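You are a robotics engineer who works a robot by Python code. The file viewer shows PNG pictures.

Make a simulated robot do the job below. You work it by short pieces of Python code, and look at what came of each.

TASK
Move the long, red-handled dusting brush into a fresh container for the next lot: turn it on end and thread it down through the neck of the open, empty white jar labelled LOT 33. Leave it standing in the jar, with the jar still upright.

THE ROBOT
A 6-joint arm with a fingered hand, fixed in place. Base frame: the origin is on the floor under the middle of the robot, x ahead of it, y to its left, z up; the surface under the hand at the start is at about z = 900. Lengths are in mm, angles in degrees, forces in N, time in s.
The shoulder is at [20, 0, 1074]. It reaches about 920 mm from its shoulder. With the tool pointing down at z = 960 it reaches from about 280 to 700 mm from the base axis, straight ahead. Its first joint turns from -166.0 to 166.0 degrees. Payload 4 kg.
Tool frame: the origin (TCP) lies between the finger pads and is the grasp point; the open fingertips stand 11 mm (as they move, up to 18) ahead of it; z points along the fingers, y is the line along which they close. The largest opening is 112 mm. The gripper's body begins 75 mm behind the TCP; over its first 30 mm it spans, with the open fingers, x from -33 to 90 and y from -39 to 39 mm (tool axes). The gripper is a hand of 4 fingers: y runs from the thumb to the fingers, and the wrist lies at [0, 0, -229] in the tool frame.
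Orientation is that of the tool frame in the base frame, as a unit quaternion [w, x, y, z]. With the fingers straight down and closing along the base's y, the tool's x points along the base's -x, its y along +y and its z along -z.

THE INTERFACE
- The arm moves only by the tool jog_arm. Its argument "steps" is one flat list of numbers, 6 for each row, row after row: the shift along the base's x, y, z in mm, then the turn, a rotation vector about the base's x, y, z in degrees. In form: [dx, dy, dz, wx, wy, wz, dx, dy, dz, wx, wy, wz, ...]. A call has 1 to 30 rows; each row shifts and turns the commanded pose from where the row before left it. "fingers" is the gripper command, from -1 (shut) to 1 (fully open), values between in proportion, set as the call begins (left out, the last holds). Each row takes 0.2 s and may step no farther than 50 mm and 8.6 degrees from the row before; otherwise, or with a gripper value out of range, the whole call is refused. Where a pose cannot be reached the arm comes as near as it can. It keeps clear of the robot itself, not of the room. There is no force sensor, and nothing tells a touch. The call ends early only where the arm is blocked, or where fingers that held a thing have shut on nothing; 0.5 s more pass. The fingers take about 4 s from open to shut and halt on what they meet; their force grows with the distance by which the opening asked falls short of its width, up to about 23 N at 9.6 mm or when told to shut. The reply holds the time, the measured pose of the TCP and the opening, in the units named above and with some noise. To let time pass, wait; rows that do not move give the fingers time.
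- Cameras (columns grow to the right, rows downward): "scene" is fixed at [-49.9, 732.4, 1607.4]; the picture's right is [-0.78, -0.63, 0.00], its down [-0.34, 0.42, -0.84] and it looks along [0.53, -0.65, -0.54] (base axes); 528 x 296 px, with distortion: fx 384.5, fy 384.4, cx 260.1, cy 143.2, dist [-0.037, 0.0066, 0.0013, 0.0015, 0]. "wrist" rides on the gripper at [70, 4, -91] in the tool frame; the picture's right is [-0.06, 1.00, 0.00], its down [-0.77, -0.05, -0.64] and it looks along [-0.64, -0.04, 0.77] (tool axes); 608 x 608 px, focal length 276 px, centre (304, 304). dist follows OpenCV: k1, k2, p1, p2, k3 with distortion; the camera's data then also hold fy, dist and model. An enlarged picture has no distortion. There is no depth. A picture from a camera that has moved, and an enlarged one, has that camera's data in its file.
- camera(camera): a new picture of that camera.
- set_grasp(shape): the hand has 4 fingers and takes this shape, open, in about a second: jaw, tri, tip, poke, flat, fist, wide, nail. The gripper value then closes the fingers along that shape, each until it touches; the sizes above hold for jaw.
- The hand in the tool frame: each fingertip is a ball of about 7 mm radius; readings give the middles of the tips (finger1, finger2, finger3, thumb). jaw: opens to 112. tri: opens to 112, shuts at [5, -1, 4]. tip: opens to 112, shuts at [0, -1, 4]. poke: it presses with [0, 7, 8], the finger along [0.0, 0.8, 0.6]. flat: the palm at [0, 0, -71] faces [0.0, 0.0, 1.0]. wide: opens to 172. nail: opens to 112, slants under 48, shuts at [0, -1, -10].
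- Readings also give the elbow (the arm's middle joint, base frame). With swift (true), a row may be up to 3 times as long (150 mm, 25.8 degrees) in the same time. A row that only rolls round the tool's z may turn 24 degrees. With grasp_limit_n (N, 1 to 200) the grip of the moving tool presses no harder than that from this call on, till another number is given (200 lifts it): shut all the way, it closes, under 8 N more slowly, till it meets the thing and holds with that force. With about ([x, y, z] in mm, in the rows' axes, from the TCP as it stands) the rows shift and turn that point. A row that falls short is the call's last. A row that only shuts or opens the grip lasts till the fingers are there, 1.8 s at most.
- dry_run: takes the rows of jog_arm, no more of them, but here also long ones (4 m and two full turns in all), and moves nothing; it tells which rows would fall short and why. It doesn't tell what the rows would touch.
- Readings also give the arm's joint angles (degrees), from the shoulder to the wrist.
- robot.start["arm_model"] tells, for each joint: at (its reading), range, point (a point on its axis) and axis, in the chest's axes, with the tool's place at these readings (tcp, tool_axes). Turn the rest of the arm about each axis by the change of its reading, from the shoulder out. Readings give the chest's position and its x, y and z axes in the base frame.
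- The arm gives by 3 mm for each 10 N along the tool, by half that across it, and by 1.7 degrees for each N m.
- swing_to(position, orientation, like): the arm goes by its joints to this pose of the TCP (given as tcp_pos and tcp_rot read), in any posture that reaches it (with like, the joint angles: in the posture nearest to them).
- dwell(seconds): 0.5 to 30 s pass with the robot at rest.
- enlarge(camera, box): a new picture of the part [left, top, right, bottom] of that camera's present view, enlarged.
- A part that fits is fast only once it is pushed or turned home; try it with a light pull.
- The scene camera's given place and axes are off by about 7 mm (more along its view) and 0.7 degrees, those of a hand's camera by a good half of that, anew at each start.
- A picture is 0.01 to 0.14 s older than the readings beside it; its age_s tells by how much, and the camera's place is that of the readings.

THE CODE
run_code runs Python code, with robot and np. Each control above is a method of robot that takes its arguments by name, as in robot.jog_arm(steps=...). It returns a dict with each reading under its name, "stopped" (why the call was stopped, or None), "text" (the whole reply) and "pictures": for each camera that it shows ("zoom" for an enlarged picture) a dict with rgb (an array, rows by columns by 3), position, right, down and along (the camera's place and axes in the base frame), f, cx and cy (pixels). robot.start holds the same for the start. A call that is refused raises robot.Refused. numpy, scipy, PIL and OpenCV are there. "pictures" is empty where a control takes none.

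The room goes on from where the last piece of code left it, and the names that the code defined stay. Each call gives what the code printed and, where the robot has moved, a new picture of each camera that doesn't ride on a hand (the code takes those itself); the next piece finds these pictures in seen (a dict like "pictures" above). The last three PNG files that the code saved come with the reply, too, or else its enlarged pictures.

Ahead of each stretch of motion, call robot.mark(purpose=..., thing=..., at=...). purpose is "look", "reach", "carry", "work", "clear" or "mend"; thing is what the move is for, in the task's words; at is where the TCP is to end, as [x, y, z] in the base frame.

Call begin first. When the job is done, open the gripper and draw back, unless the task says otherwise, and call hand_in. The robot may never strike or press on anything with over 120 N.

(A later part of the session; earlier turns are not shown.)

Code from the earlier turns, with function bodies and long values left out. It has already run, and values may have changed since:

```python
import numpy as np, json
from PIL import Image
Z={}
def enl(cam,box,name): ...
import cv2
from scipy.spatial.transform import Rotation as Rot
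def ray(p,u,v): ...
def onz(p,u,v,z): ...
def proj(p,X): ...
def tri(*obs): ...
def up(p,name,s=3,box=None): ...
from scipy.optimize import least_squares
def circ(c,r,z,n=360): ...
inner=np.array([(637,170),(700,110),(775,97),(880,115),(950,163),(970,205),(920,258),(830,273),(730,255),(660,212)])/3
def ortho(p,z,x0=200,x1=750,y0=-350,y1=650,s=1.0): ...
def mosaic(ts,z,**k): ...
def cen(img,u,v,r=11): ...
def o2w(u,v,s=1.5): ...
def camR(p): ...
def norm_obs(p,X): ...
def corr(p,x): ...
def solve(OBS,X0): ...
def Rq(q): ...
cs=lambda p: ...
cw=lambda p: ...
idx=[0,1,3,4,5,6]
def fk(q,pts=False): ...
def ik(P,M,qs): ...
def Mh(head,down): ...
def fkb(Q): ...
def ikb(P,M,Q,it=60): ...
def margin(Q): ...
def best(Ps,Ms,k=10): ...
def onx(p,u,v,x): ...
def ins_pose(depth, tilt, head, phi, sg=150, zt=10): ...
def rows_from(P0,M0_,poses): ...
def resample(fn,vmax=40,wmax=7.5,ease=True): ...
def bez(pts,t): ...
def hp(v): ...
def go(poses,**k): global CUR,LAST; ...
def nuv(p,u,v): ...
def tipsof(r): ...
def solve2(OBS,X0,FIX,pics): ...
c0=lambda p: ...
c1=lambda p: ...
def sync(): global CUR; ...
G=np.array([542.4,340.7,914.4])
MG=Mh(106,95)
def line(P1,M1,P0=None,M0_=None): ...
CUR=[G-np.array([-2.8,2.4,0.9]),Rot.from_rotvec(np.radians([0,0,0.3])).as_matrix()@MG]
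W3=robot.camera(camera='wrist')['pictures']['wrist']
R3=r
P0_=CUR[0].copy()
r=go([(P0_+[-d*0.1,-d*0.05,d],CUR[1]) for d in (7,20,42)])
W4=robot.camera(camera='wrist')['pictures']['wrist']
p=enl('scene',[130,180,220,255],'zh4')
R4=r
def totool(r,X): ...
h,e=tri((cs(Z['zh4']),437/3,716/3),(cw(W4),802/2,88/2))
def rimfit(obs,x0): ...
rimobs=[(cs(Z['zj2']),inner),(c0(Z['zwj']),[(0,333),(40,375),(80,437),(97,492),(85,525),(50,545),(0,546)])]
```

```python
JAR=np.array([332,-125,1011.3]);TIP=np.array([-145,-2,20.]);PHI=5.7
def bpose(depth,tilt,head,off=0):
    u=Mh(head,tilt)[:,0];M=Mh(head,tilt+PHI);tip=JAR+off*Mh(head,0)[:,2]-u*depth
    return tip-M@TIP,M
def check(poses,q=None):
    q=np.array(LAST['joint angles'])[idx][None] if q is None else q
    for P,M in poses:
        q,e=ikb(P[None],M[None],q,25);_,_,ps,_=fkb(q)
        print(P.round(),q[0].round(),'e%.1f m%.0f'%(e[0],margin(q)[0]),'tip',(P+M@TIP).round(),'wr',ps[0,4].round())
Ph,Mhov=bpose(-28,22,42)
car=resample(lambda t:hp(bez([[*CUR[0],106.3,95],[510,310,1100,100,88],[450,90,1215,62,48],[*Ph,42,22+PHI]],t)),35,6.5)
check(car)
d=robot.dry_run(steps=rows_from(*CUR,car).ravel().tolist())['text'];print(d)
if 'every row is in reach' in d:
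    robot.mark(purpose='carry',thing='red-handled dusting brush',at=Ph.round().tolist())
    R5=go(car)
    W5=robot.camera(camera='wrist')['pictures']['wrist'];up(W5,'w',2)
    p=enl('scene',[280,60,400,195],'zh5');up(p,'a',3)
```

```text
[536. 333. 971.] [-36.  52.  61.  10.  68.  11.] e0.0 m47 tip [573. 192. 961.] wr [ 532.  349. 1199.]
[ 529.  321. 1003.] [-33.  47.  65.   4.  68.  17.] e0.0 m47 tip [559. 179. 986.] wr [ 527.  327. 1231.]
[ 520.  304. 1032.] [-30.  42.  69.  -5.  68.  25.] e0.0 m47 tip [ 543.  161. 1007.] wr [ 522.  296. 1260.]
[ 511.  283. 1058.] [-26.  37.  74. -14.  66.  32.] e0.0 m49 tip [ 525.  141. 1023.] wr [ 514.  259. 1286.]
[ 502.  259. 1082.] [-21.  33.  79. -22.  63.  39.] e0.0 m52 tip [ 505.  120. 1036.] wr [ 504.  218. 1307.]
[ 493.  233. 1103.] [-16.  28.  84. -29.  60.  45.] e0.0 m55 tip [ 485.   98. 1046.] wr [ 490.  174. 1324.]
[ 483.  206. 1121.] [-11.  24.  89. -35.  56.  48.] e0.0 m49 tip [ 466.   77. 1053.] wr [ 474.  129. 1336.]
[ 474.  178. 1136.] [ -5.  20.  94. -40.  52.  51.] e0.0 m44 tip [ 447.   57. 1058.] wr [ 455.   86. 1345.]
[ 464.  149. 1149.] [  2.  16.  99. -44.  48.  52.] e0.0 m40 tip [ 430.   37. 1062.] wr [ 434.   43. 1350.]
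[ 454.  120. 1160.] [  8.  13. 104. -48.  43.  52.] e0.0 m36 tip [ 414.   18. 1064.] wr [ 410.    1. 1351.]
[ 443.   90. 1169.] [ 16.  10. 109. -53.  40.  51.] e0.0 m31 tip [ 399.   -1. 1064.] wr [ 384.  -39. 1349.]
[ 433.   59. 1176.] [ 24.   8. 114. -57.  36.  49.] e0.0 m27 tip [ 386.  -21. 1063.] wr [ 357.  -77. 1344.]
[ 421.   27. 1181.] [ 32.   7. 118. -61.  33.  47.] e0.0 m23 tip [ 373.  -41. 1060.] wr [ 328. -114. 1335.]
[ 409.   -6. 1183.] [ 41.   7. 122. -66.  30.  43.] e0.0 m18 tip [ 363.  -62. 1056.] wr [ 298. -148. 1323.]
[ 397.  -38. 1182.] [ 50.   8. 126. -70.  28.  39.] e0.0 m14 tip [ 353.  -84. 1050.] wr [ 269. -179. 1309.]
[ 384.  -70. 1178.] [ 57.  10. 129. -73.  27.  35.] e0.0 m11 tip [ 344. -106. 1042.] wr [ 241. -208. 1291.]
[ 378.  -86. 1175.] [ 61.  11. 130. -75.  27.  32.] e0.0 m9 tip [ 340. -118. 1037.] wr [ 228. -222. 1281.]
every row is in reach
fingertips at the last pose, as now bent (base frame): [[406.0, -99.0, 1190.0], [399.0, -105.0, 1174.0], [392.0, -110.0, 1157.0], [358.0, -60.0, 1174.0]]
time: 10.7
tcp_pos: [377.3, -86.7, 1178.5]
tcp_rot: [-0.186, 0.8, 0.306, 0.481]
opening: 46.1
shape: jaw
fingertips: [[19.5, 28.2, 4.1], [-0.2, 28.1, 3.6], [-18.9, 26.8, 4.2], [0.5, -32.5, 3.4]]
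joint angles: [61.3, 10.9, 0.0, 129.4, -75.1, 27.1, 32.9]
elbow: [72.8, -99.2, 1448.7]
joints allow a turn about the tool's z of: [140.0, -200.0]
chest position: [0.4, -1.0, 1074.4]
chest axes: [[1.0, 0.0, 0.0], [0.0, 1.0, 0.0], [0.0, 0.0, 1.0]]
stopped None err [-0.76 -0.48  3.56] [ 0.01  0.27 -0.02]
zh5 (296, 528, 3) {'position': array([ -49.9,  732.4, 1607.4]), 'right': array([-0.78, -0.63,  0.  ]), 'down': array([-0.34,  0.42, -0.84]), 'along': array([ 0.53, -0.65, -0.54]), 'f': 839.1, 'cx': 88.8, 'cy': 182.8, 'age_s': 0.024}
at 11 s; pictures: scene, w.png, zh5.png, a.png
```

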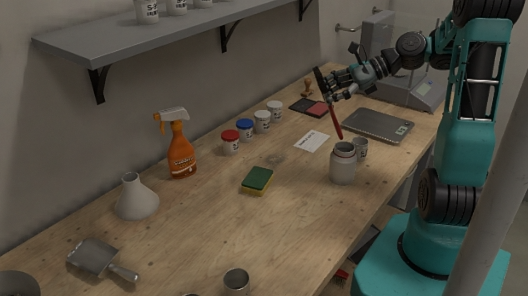

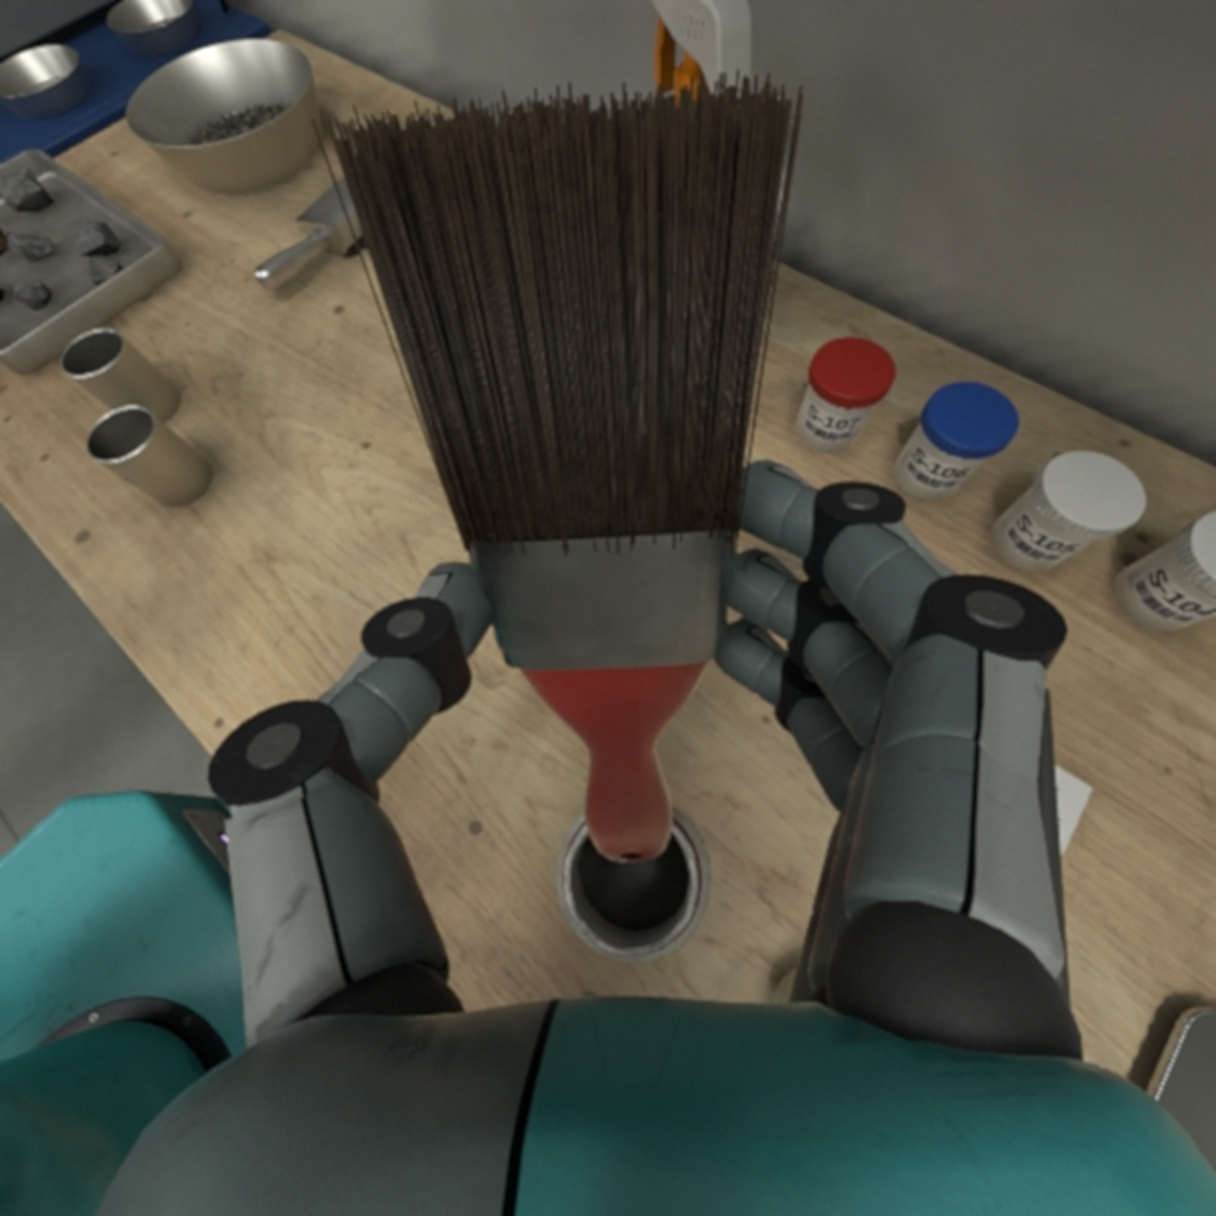

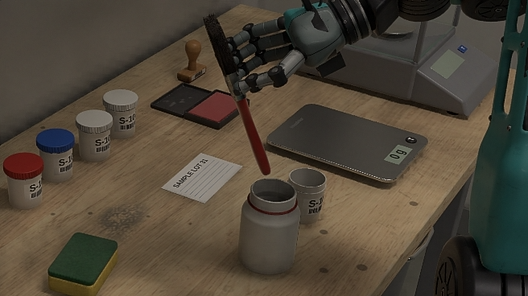

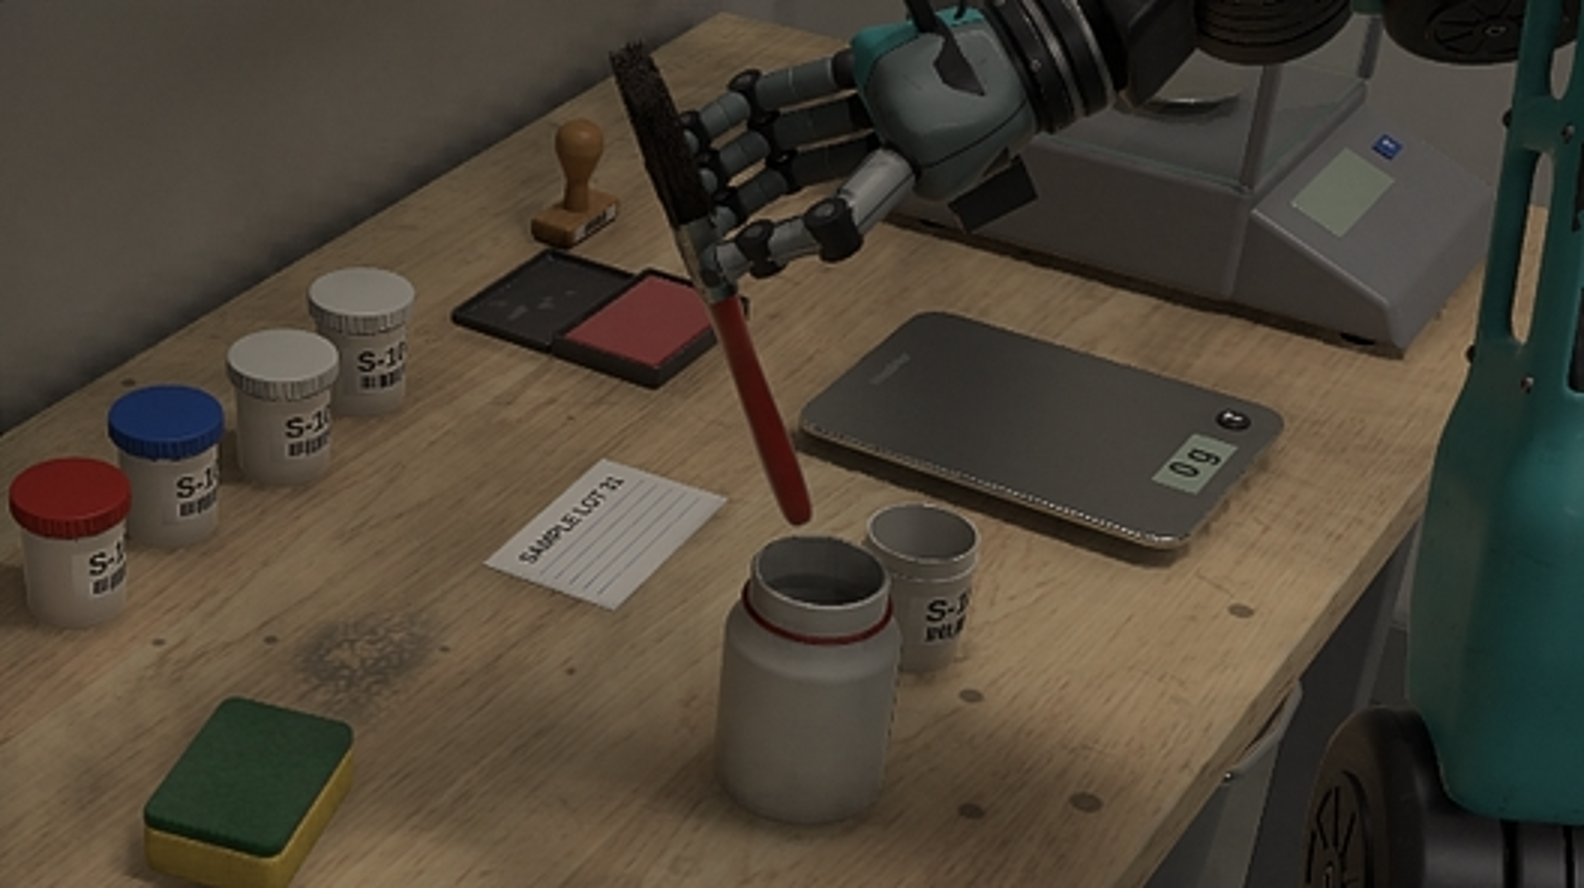

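```python
p=enl('wrist',[266,388,368,490],'zw5')
p2=enl('scene',[310,115,380,165],'zs5')
Image.fromarray((255*(p['rgb']/255.)**0.6).astype(np.uint8)).resize((1216,1216),Image.BICUBIC).save('b.png');up(p2,'a',3)
tipw=Rq(R5['tcp_rot']).apply(TIP)+R5['tcp_pos'];print(tipw,proj(cs(p2),tipw)*3,proj(cw(p),tipw)*2)
c=proj(cw(p),circ(JAR,26.4,JAR[2]))*2;print(c.min(0),c.max(0))
```

```text
zw5 (608, 608, 3) {'position': array([ 346.2, -122.9, 1282.8]), 'right': array([ 0.65, -0.76, -0.06]), 'down': array([-0.72, -0.58, -0.38]), 'along': array([ 0.25,  0.29, -0.92]), 'f': 1647.2, 'cx': 226.5, 'cy': -500.7, 'age_s': 0.014}
zs5 (296, 528, 3) {'position': array([ -49.9,  732.4, 1607.4]), 'right': array([-0.78, -0.63,  0.  ]), 'down': array([-0.34,  0.42, -0.84]), 'along': array([ 0.53, -0.65, -0.54]), 'f': 2271.0, 'cx': -238.5, 'cy': 167.2, 'age_s': 0.024}
[ 338.37 -118.43 1041.  ] [[745.93 410.91]] [[583.03 476.26]]
[251.42 217.67] [ 968.13 1013.  ]
at 11 s; pictures: zs5.png, b.png, a.png
```

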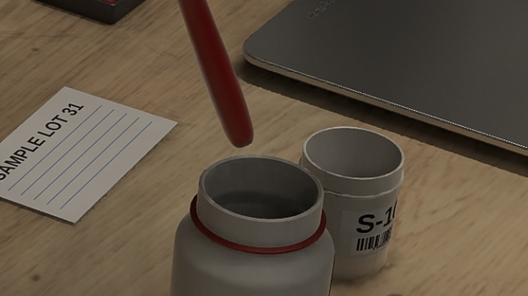

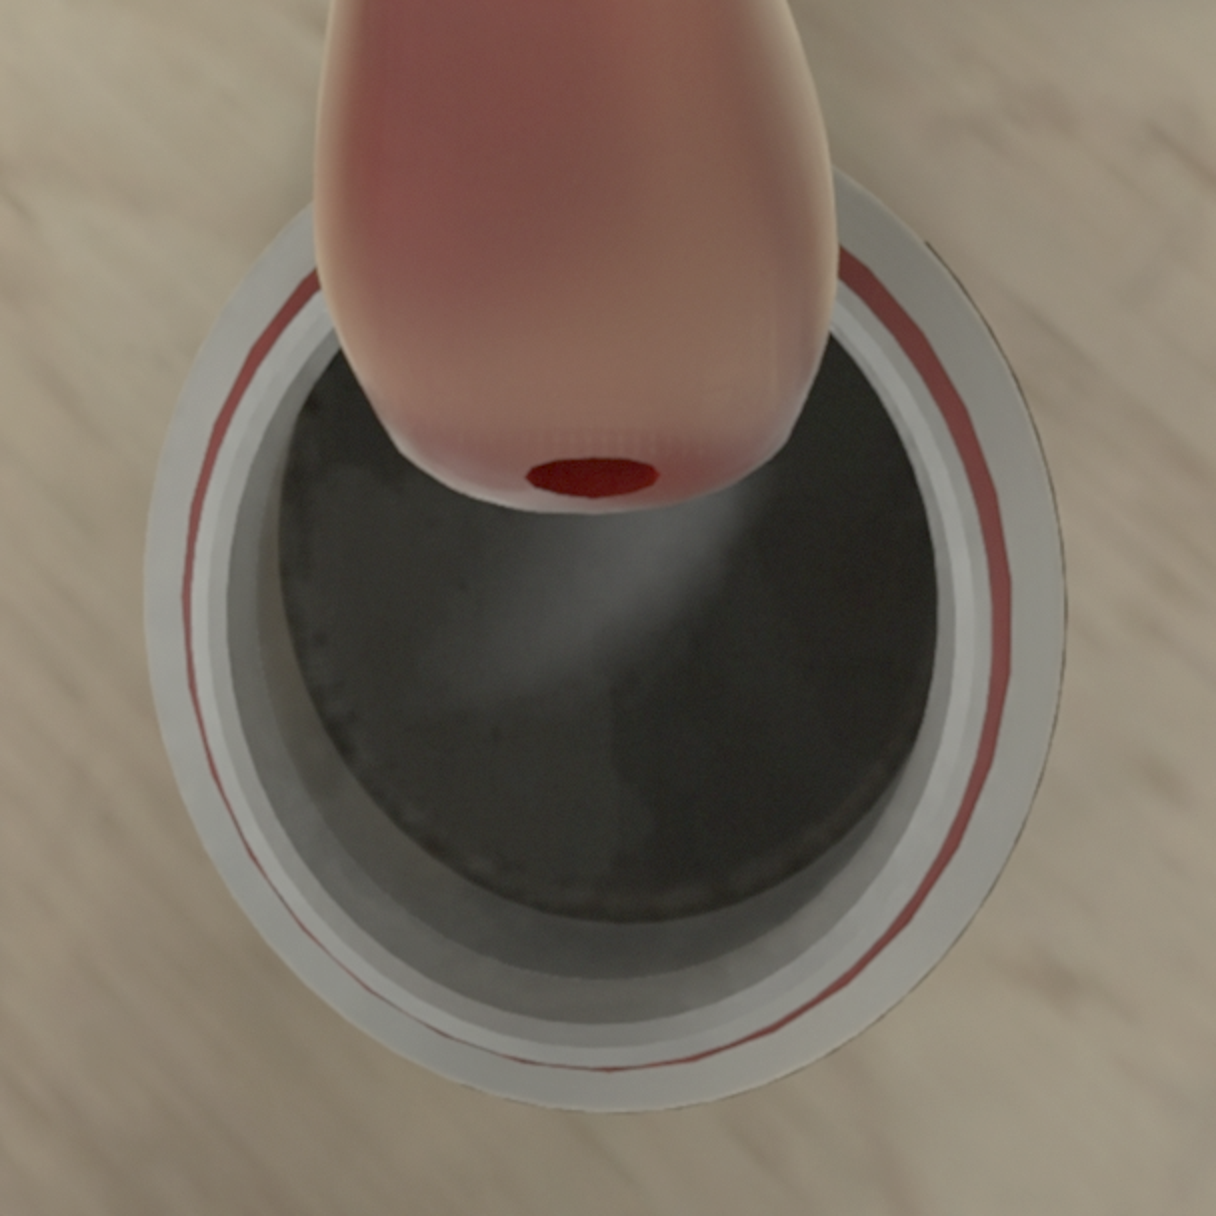

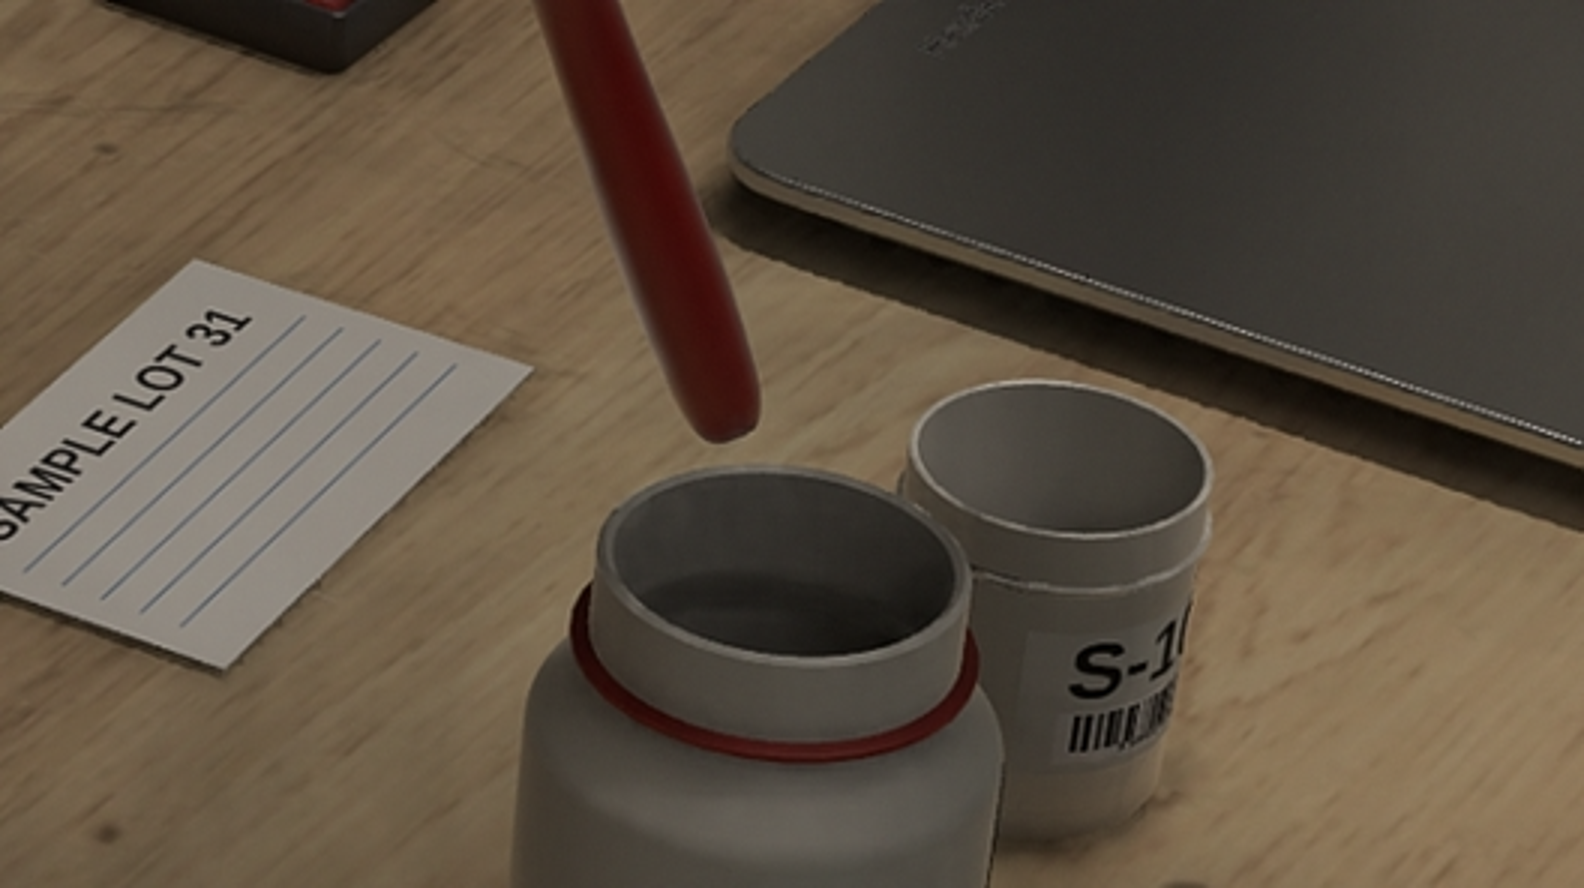

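```python
rim5=np.array([(227,620),(250,470),(300,362),(956,620),(930,465),(870,350),(595,1024),(400,962),(280,830),(780,962),(905,825)])/2
P=np.array([onz(cw(Z['zw5']),u,v,1011.3) for u,v in rim5])
s_=least_squares(lambda x:np.hypot(P[:,0]-x[0],P[:,1]-x[1])-x[2],[332,-125,26]);print(s_.x,s_.fun)
x,e=rimfit(rimobs+[(cw(Z['zw5']),rim5)],[332,-124,1012,26]);print(x,e)
JAR=np.array([s_.x[0],s_.x[1],1011.7]);TIP=np.array([-146,-2,20.3])
ins=resample(lambda t:bpose(-28+131*t,22-12*t,42+4.5*t,8*t**2),16)
check(ins)
d=robot.dry_run(steps=rows_from(*CUR,ins).ravel().tolist())['text'];print(d)
if 'every row is in reach' in d and np.linalg.norm(JAR[:2]-[332,-125])<4:
    robot.mark(purpose='carry',thing='red-handled dusting brush into the white jar labelled LOT 33',at=ins[-1][0].round().tolist())
    R6=go(ins)
    W6=robot.camera(camera='wrist')['pictures']['wrist'];up(W6,'w',2)
    p=enl('scene',[300,95,400,192],'zh6');up(p,'a',3)
    print('tip',Rq(R6['tcp_rot']).apply(TIP)+R6['tcp_pos'])
```

```text
[ 331.16 -123.9    27.01] [-0.15 -0.27 -0.02 -0.11  0.07  0.33  0.15  0.24  0.25 -0.28 -0.21]
[ 331.21 -124.   1012.54   26.58] 0.9548639764749574
[ 374.  -88. 1171.] [ 62.  12. 131. -75.  27.  30.] e0.0 m9 tip [ 337. -119. 1031.] wr [ 223. -225. 1275.]
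[ 368.  -93. 1158.] [ 64.  14. 133. -76.  27.  26.] e0.0 m8 tip [ 333. -122. 1018.] wr [ 216. -233. 1258.]
[ 362.  -98. 1146.] [ 66.  17. 134. -76.  27.  21.] e0.0 m8 tip [ 330. -125. 1005.] wr [ 210. -241. 1241.]
[ 357. -102. 1133.] [ 67.  19. 136. -76.  28.  17.] e0.0 m8 tip [ 327. -128.  991.] wr [ 205. -248. 1223.]
[ 352. -106. 1120.] [ 69.  22. 137. -76.  28.  13.] e0.0 m8 tip [ 325. -130.  977.] wr [ 200. -255. 1205.]
[ 348. -110. 1106.] [ 70.  25. 138. -75.  28.   8.] e0.0 m9 tip [ 324. -131.  962.] wr [ 196. -261. 1186.]
[ 345. -113. 1092.] [ 71.  29. 139. -75.  28.   4.] e0.0 m8 tip [ 323. -132.  948.] wr [ 193. -266. 1167.]
[ 342. -115. 1078.] [ 71.  32. 139. -75.  28.   1.] e0.0 m8 tip [ 323. -132.  933.] wr [ 190. -271. 1148.]
[ 340. -117. 1064.] [ 72.  35. 139. -74.  28.  -3.] e0.0 m8 tip [ 324. -132.  918.] wr [ 188. -276. 1128.]
[ 340. -118. 1056.] [ 72.  37. 140. -74.  28.  -5.] e0.0 m7 tip [ 324. -131.  910.] wr [ 188. -278. 1118.]
every row is in reach
fingertips at the last pose, as now bent (base frame): [[366.0, -131.0, 1074.0], [362.0, -135.0, 1056.0], [358.0, -138.0, 1038.0], [317.0, -93.0, 1056.0]]
time: 13.2
tcp_pos: [341.2, -119.3, 1056.0]
tcp_rot: [-0.241, 0.732, 0.315, 0.553]
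opening: 46.1
shape: jaw
fingertips: [[19.5, 28.2, 4.1], [-0.2, 28.1, 3.6], [-18.9, 26.8, 4.2], [0.5, -32.5, 3.4]]
joint angles: [71.8, 37.3, 0.0, 139.1, -74.0, 28.3, -4.3]
elbow: [101.9, -254.6, 1360.6]
joints allow a turn about the tool's z of: [170.0, -160.0]
chest position: [0.4, -1.1, 1074.4]
chest axes: [[1.0, 0.0, 0.0], [0.0, 1.0, 0.0001], [0.0, -0.0001, 1.0]]
stopped None err [ 1.65 -1.34 -0.31] [0.14 0.22 0.26]
zh6 (296, 528, 3) {'position': array([ -49.9,  732.4, 1607.4]), 'right': array([-0.78, -0.63,  0.  ]), 'down': array([-0.34,  0.42, -0.84]), 'along': array([ 0.53, -0.65, -0.54]), 'f': 1168.4, 'cx': -10.1, 'cy': 147.4, 'age_s': 0.044}
tip [ 325.51 -132.12  909.98]
at 13 s; pictures: scene, w.png, zh6.png, a.png
```

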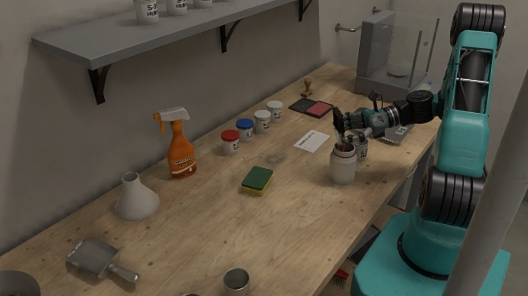

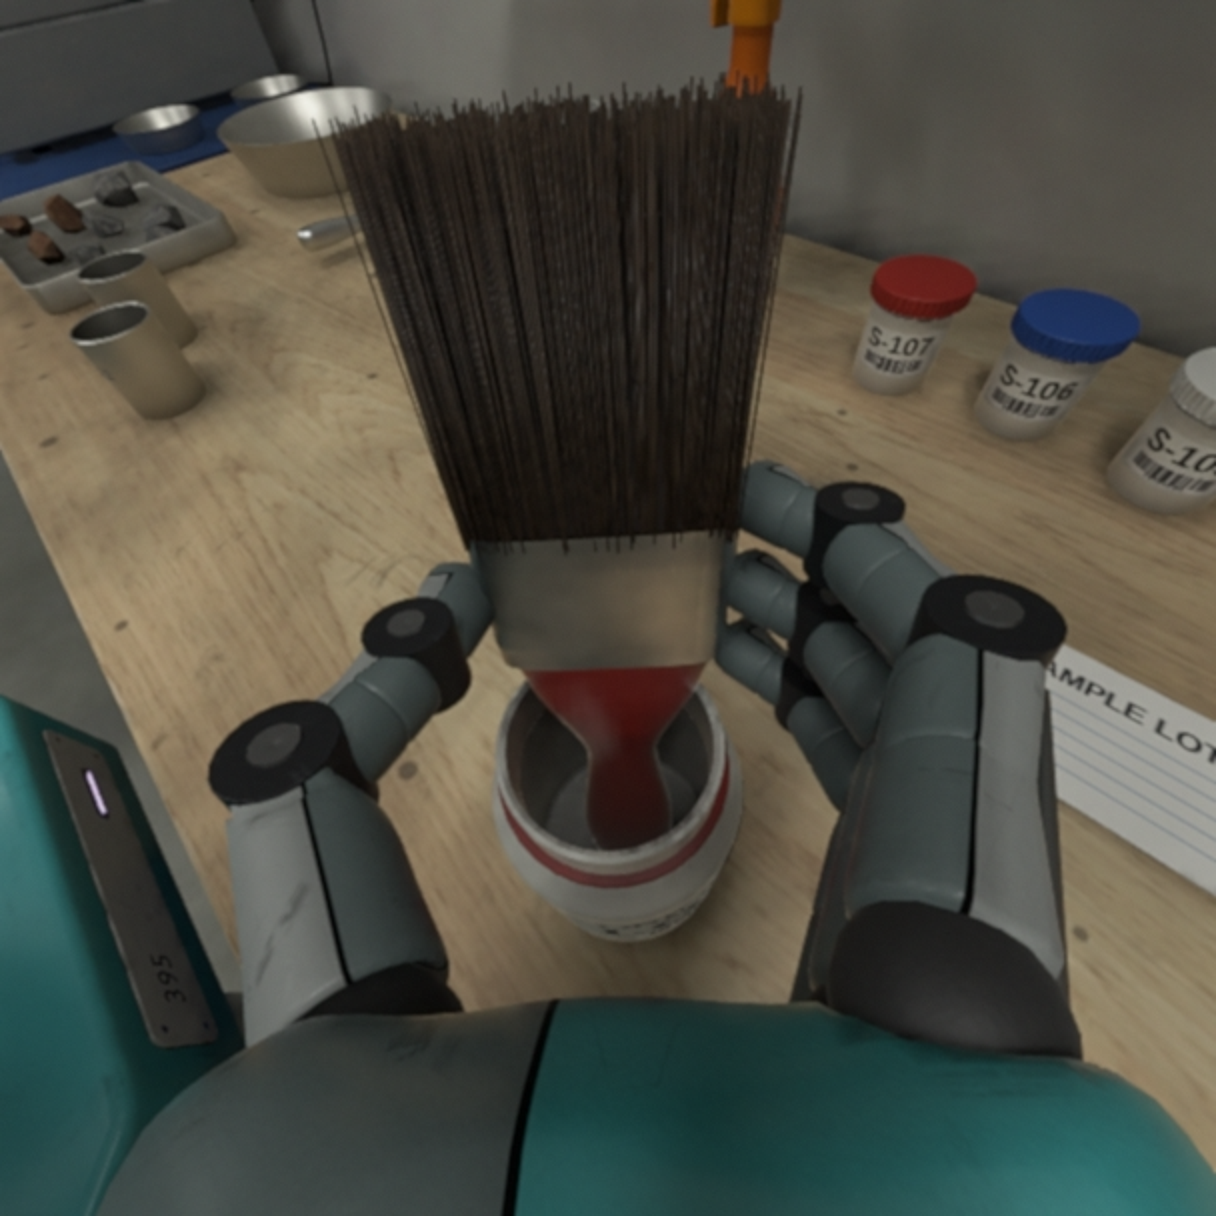

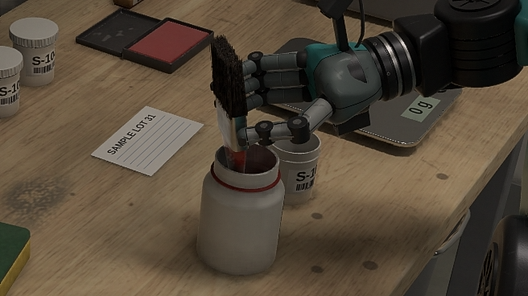

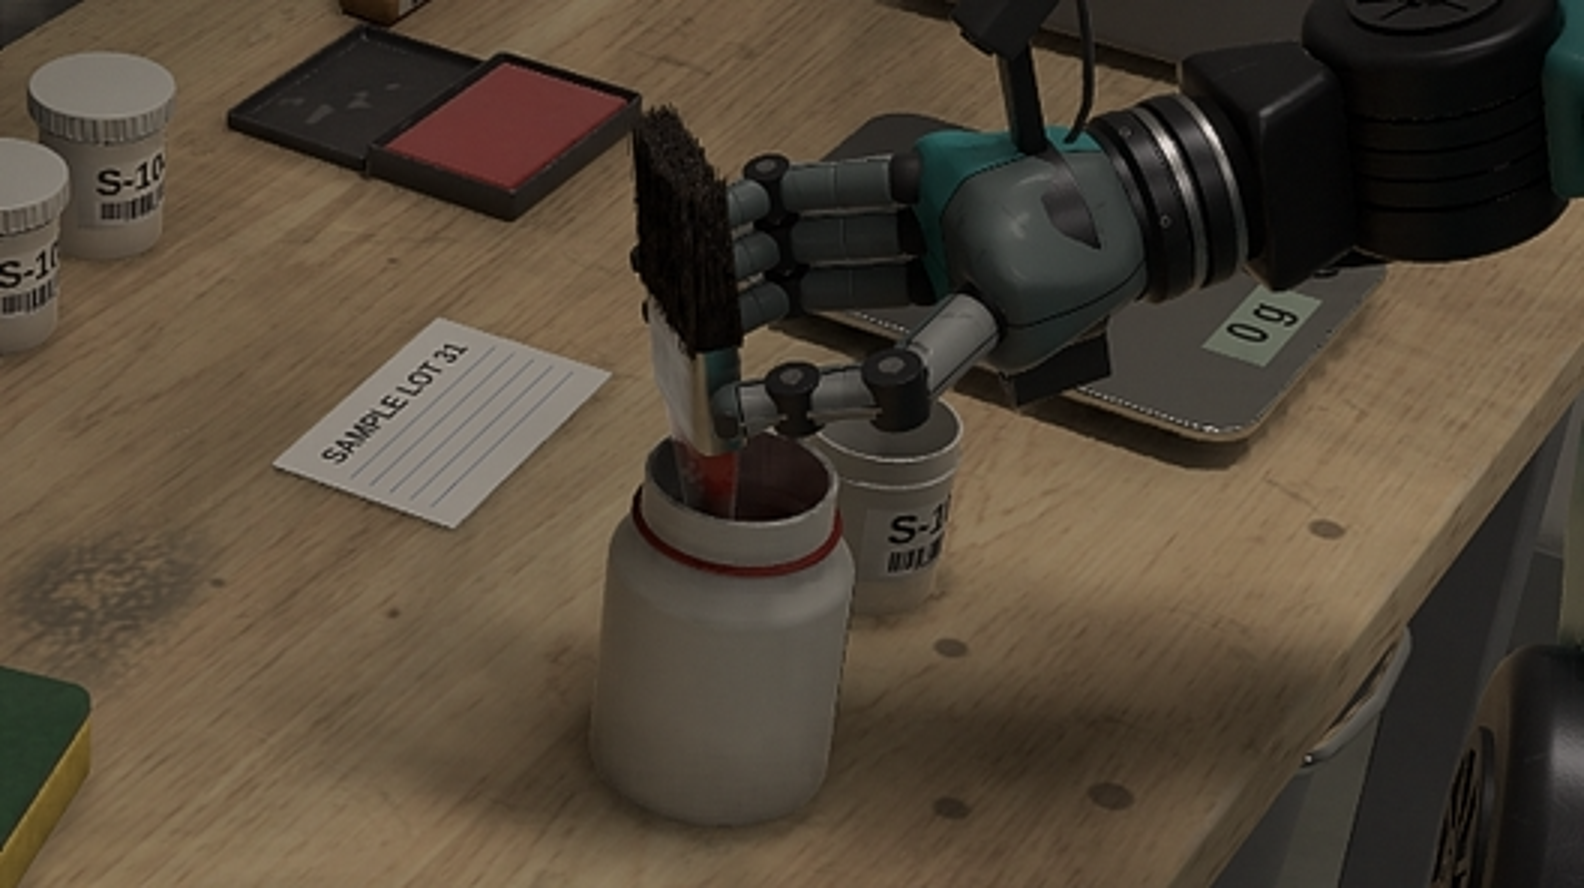

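```python
p=enl('wrist',[266,385,368,487],'zw6')
def unwrap(p,r=37.8,a0=170,a1=350,s=10):
    a=np.radians(np.linspace(a0,a1,int(np.radians(a1-a0)*r*s)));z=np.arange(990,900,-1/s);A_,Z_=np.meshgrid(a,z)
    P=np.stack([JAR[0]+r*np.cos(A_.ravel()),JAR[1]+r*np.sin(A_.ravel()),Z_.ravel()],1)
    uv=proj(p,P).reshape(*A_.shape,2).astype(np.float32)-.5;return cv2.remap(p['rgb'],uv[...,0],uv[...,1],cv2.INTER_CUBIC)
up(p,'b',2);Image.fromarray(unwrap(cw(p))).save('a.png')
rim6=np.array([(506,755),(520,703),(520,808),(560,840),(615,851),(670,835),(703,790),(713,745),(697,695)])/2
P=np.array([onz(cw(W6),u,v,1012) for u,v in rim6])
s_=least_squares(lambda x:np.hypot(P[:,0]-x[0],P[:,1]-x[1])-x[2],[332,-125,26]);print(s_.x,totool(R6,[*s_.x[:2],1012]))
```

```text
zw6 (608, 608, 3) {'position': array([ 299.8, -171.6, 1148.3]), 'right': array([ 0.71, -0.7 , -0.06]), 'down': array([-0.6 , -0.57, -0.56]), 'along': array([ 0.36,  0.44, -0.82]), 'f': 1647.2, 'cx': 226.5, 'cy': -482.8, 'age_s': 0.034}
[ 331.18 -123.48   26.52] [-45.06  -4.24   2.41]
at 13 s; pictures: zw6.png, b.png, a.png
```

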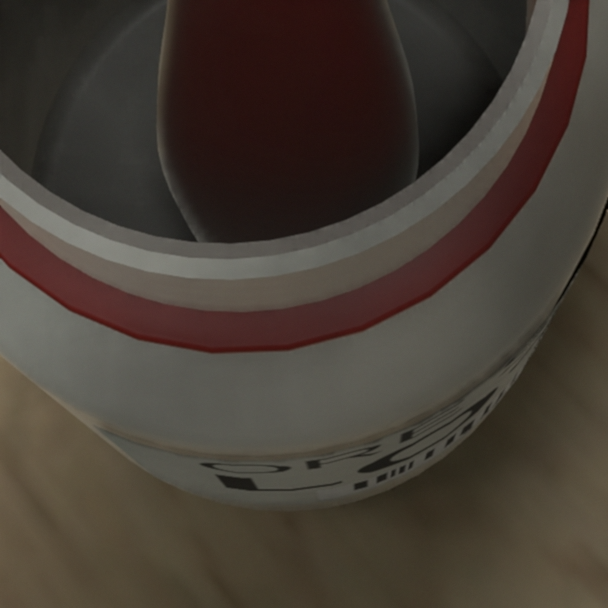

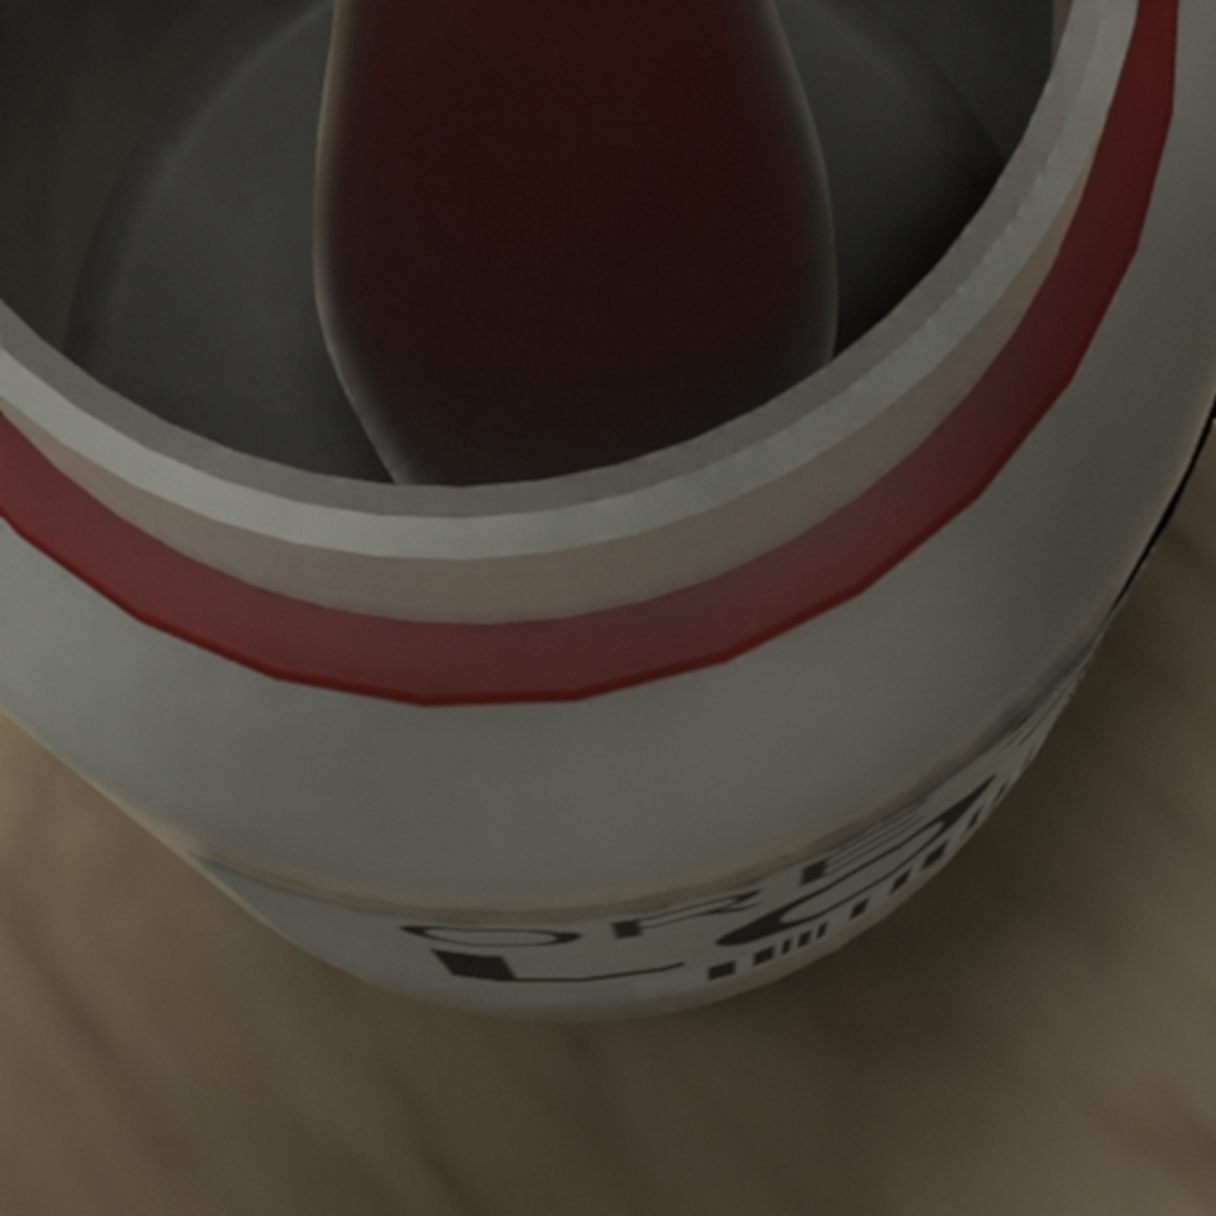

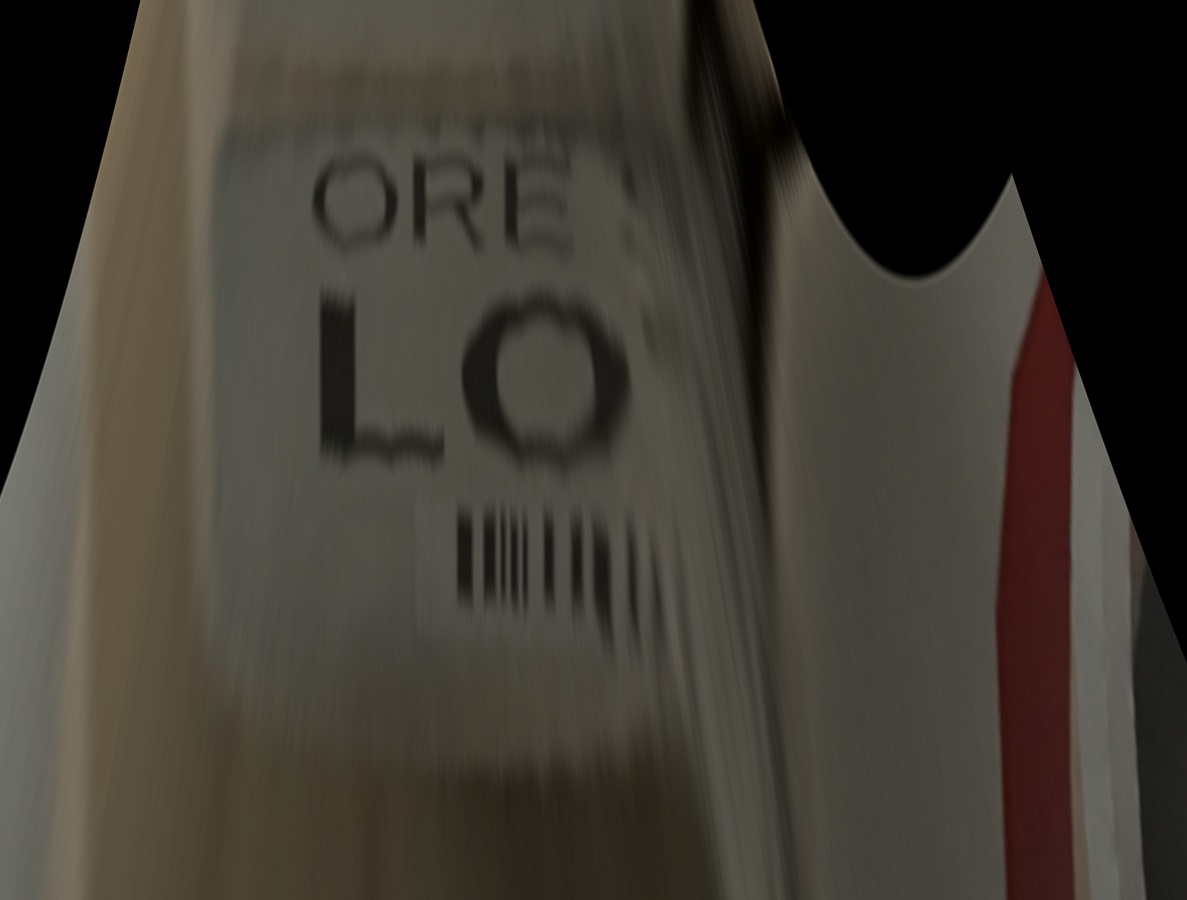

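```python
P0_=CUR[0].copy();dlt=np.array([-0.3,2.2,-7.0])
robot.mark(purpose='carry',thing='red-handled dusting brush into the white jar labelled LOT 33',at=(P0_+dlt).round().tolist())
R7=go([(P0_+dlt*t,CUR[1]) for t in (.45,.8,1)])
print('tip',Rq(R7['tcp_rot']).apply(TIP)+R7['tcp_pos'])
W7=robot.camera(camera='wrist')['pictures']['wrist'];up(W7,'w',2)
p=enl('scene',[300,95,400,192],'zh7');up(p,'a',3)
def shift(a,b,box):
    l,t,r_,b_=box;f=lambda p:cv2.cvtColor(p['rgb'],cv2.COLOR_RGB2GRAY)[t:b_,l:r_].astype(np.float32);return cv2.phaseCorrelate(f(a),f(b),cv2.createHanningWindow((r_-l,b_-t),cv2.CV_32F))
print(shift(W6,W7,(250,240,355,360)),shift(Z['zh6'],Z['zh7'],(185,180,300,290)))
```

```text
time: 14.2
tcp_pos: [339.3, -114.3, 1051.5]
tcp_rot: [-0.24, 0.733, 0.314, 0.554]
opening: 45.5
shape: jaw
fingertips: [[19.7, 26.1, 3.7], [-0.8, 26.8, 4.3], [-18.9, 26.8, 4.2], [0.5, -32.5, 3.4]]
joint angles: [71.9, 38.0, 0.0, 139.9, -73.2, 28.0, -5.9]
elbow: [103.0, -254.2, 1356.5]
joints allow a turn about the tool's z of: [170.0, -160.0]
chest position: [0.4, -1.0, 1074.4]
chest axes: [[1.0, 0.0, 0.0], [0.0, 1.0, 0.0], [0.0, 0.0, 1.0]]
stopped None err [0.05 1.46 2.19] [0.13 0.19 0.05]
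tip [ 323.63 -127.1   905.48]
zh7 (296, 528, 3) {'position': array([ -49.9,  732.4, 1607.4]), 'right': array([-0.78, -0.63,  0.  ]), 'down': array([-0.34,  0.42, -0.84]), 'along': array([ 0.53, -0.65, -0.54]), 'f': 1168.4, 'cx': -10.1, 'cy': 147.4, 'age_s': 0.029}
((-1.3076042918864772, -0.7703645045839949), 0.8563597358303305) ((-0.05903336808678006, 0.08802608088467423), 0.9164125519328647)
at 14 s; pictures: scene, w.png, zh7.png, a.png
```

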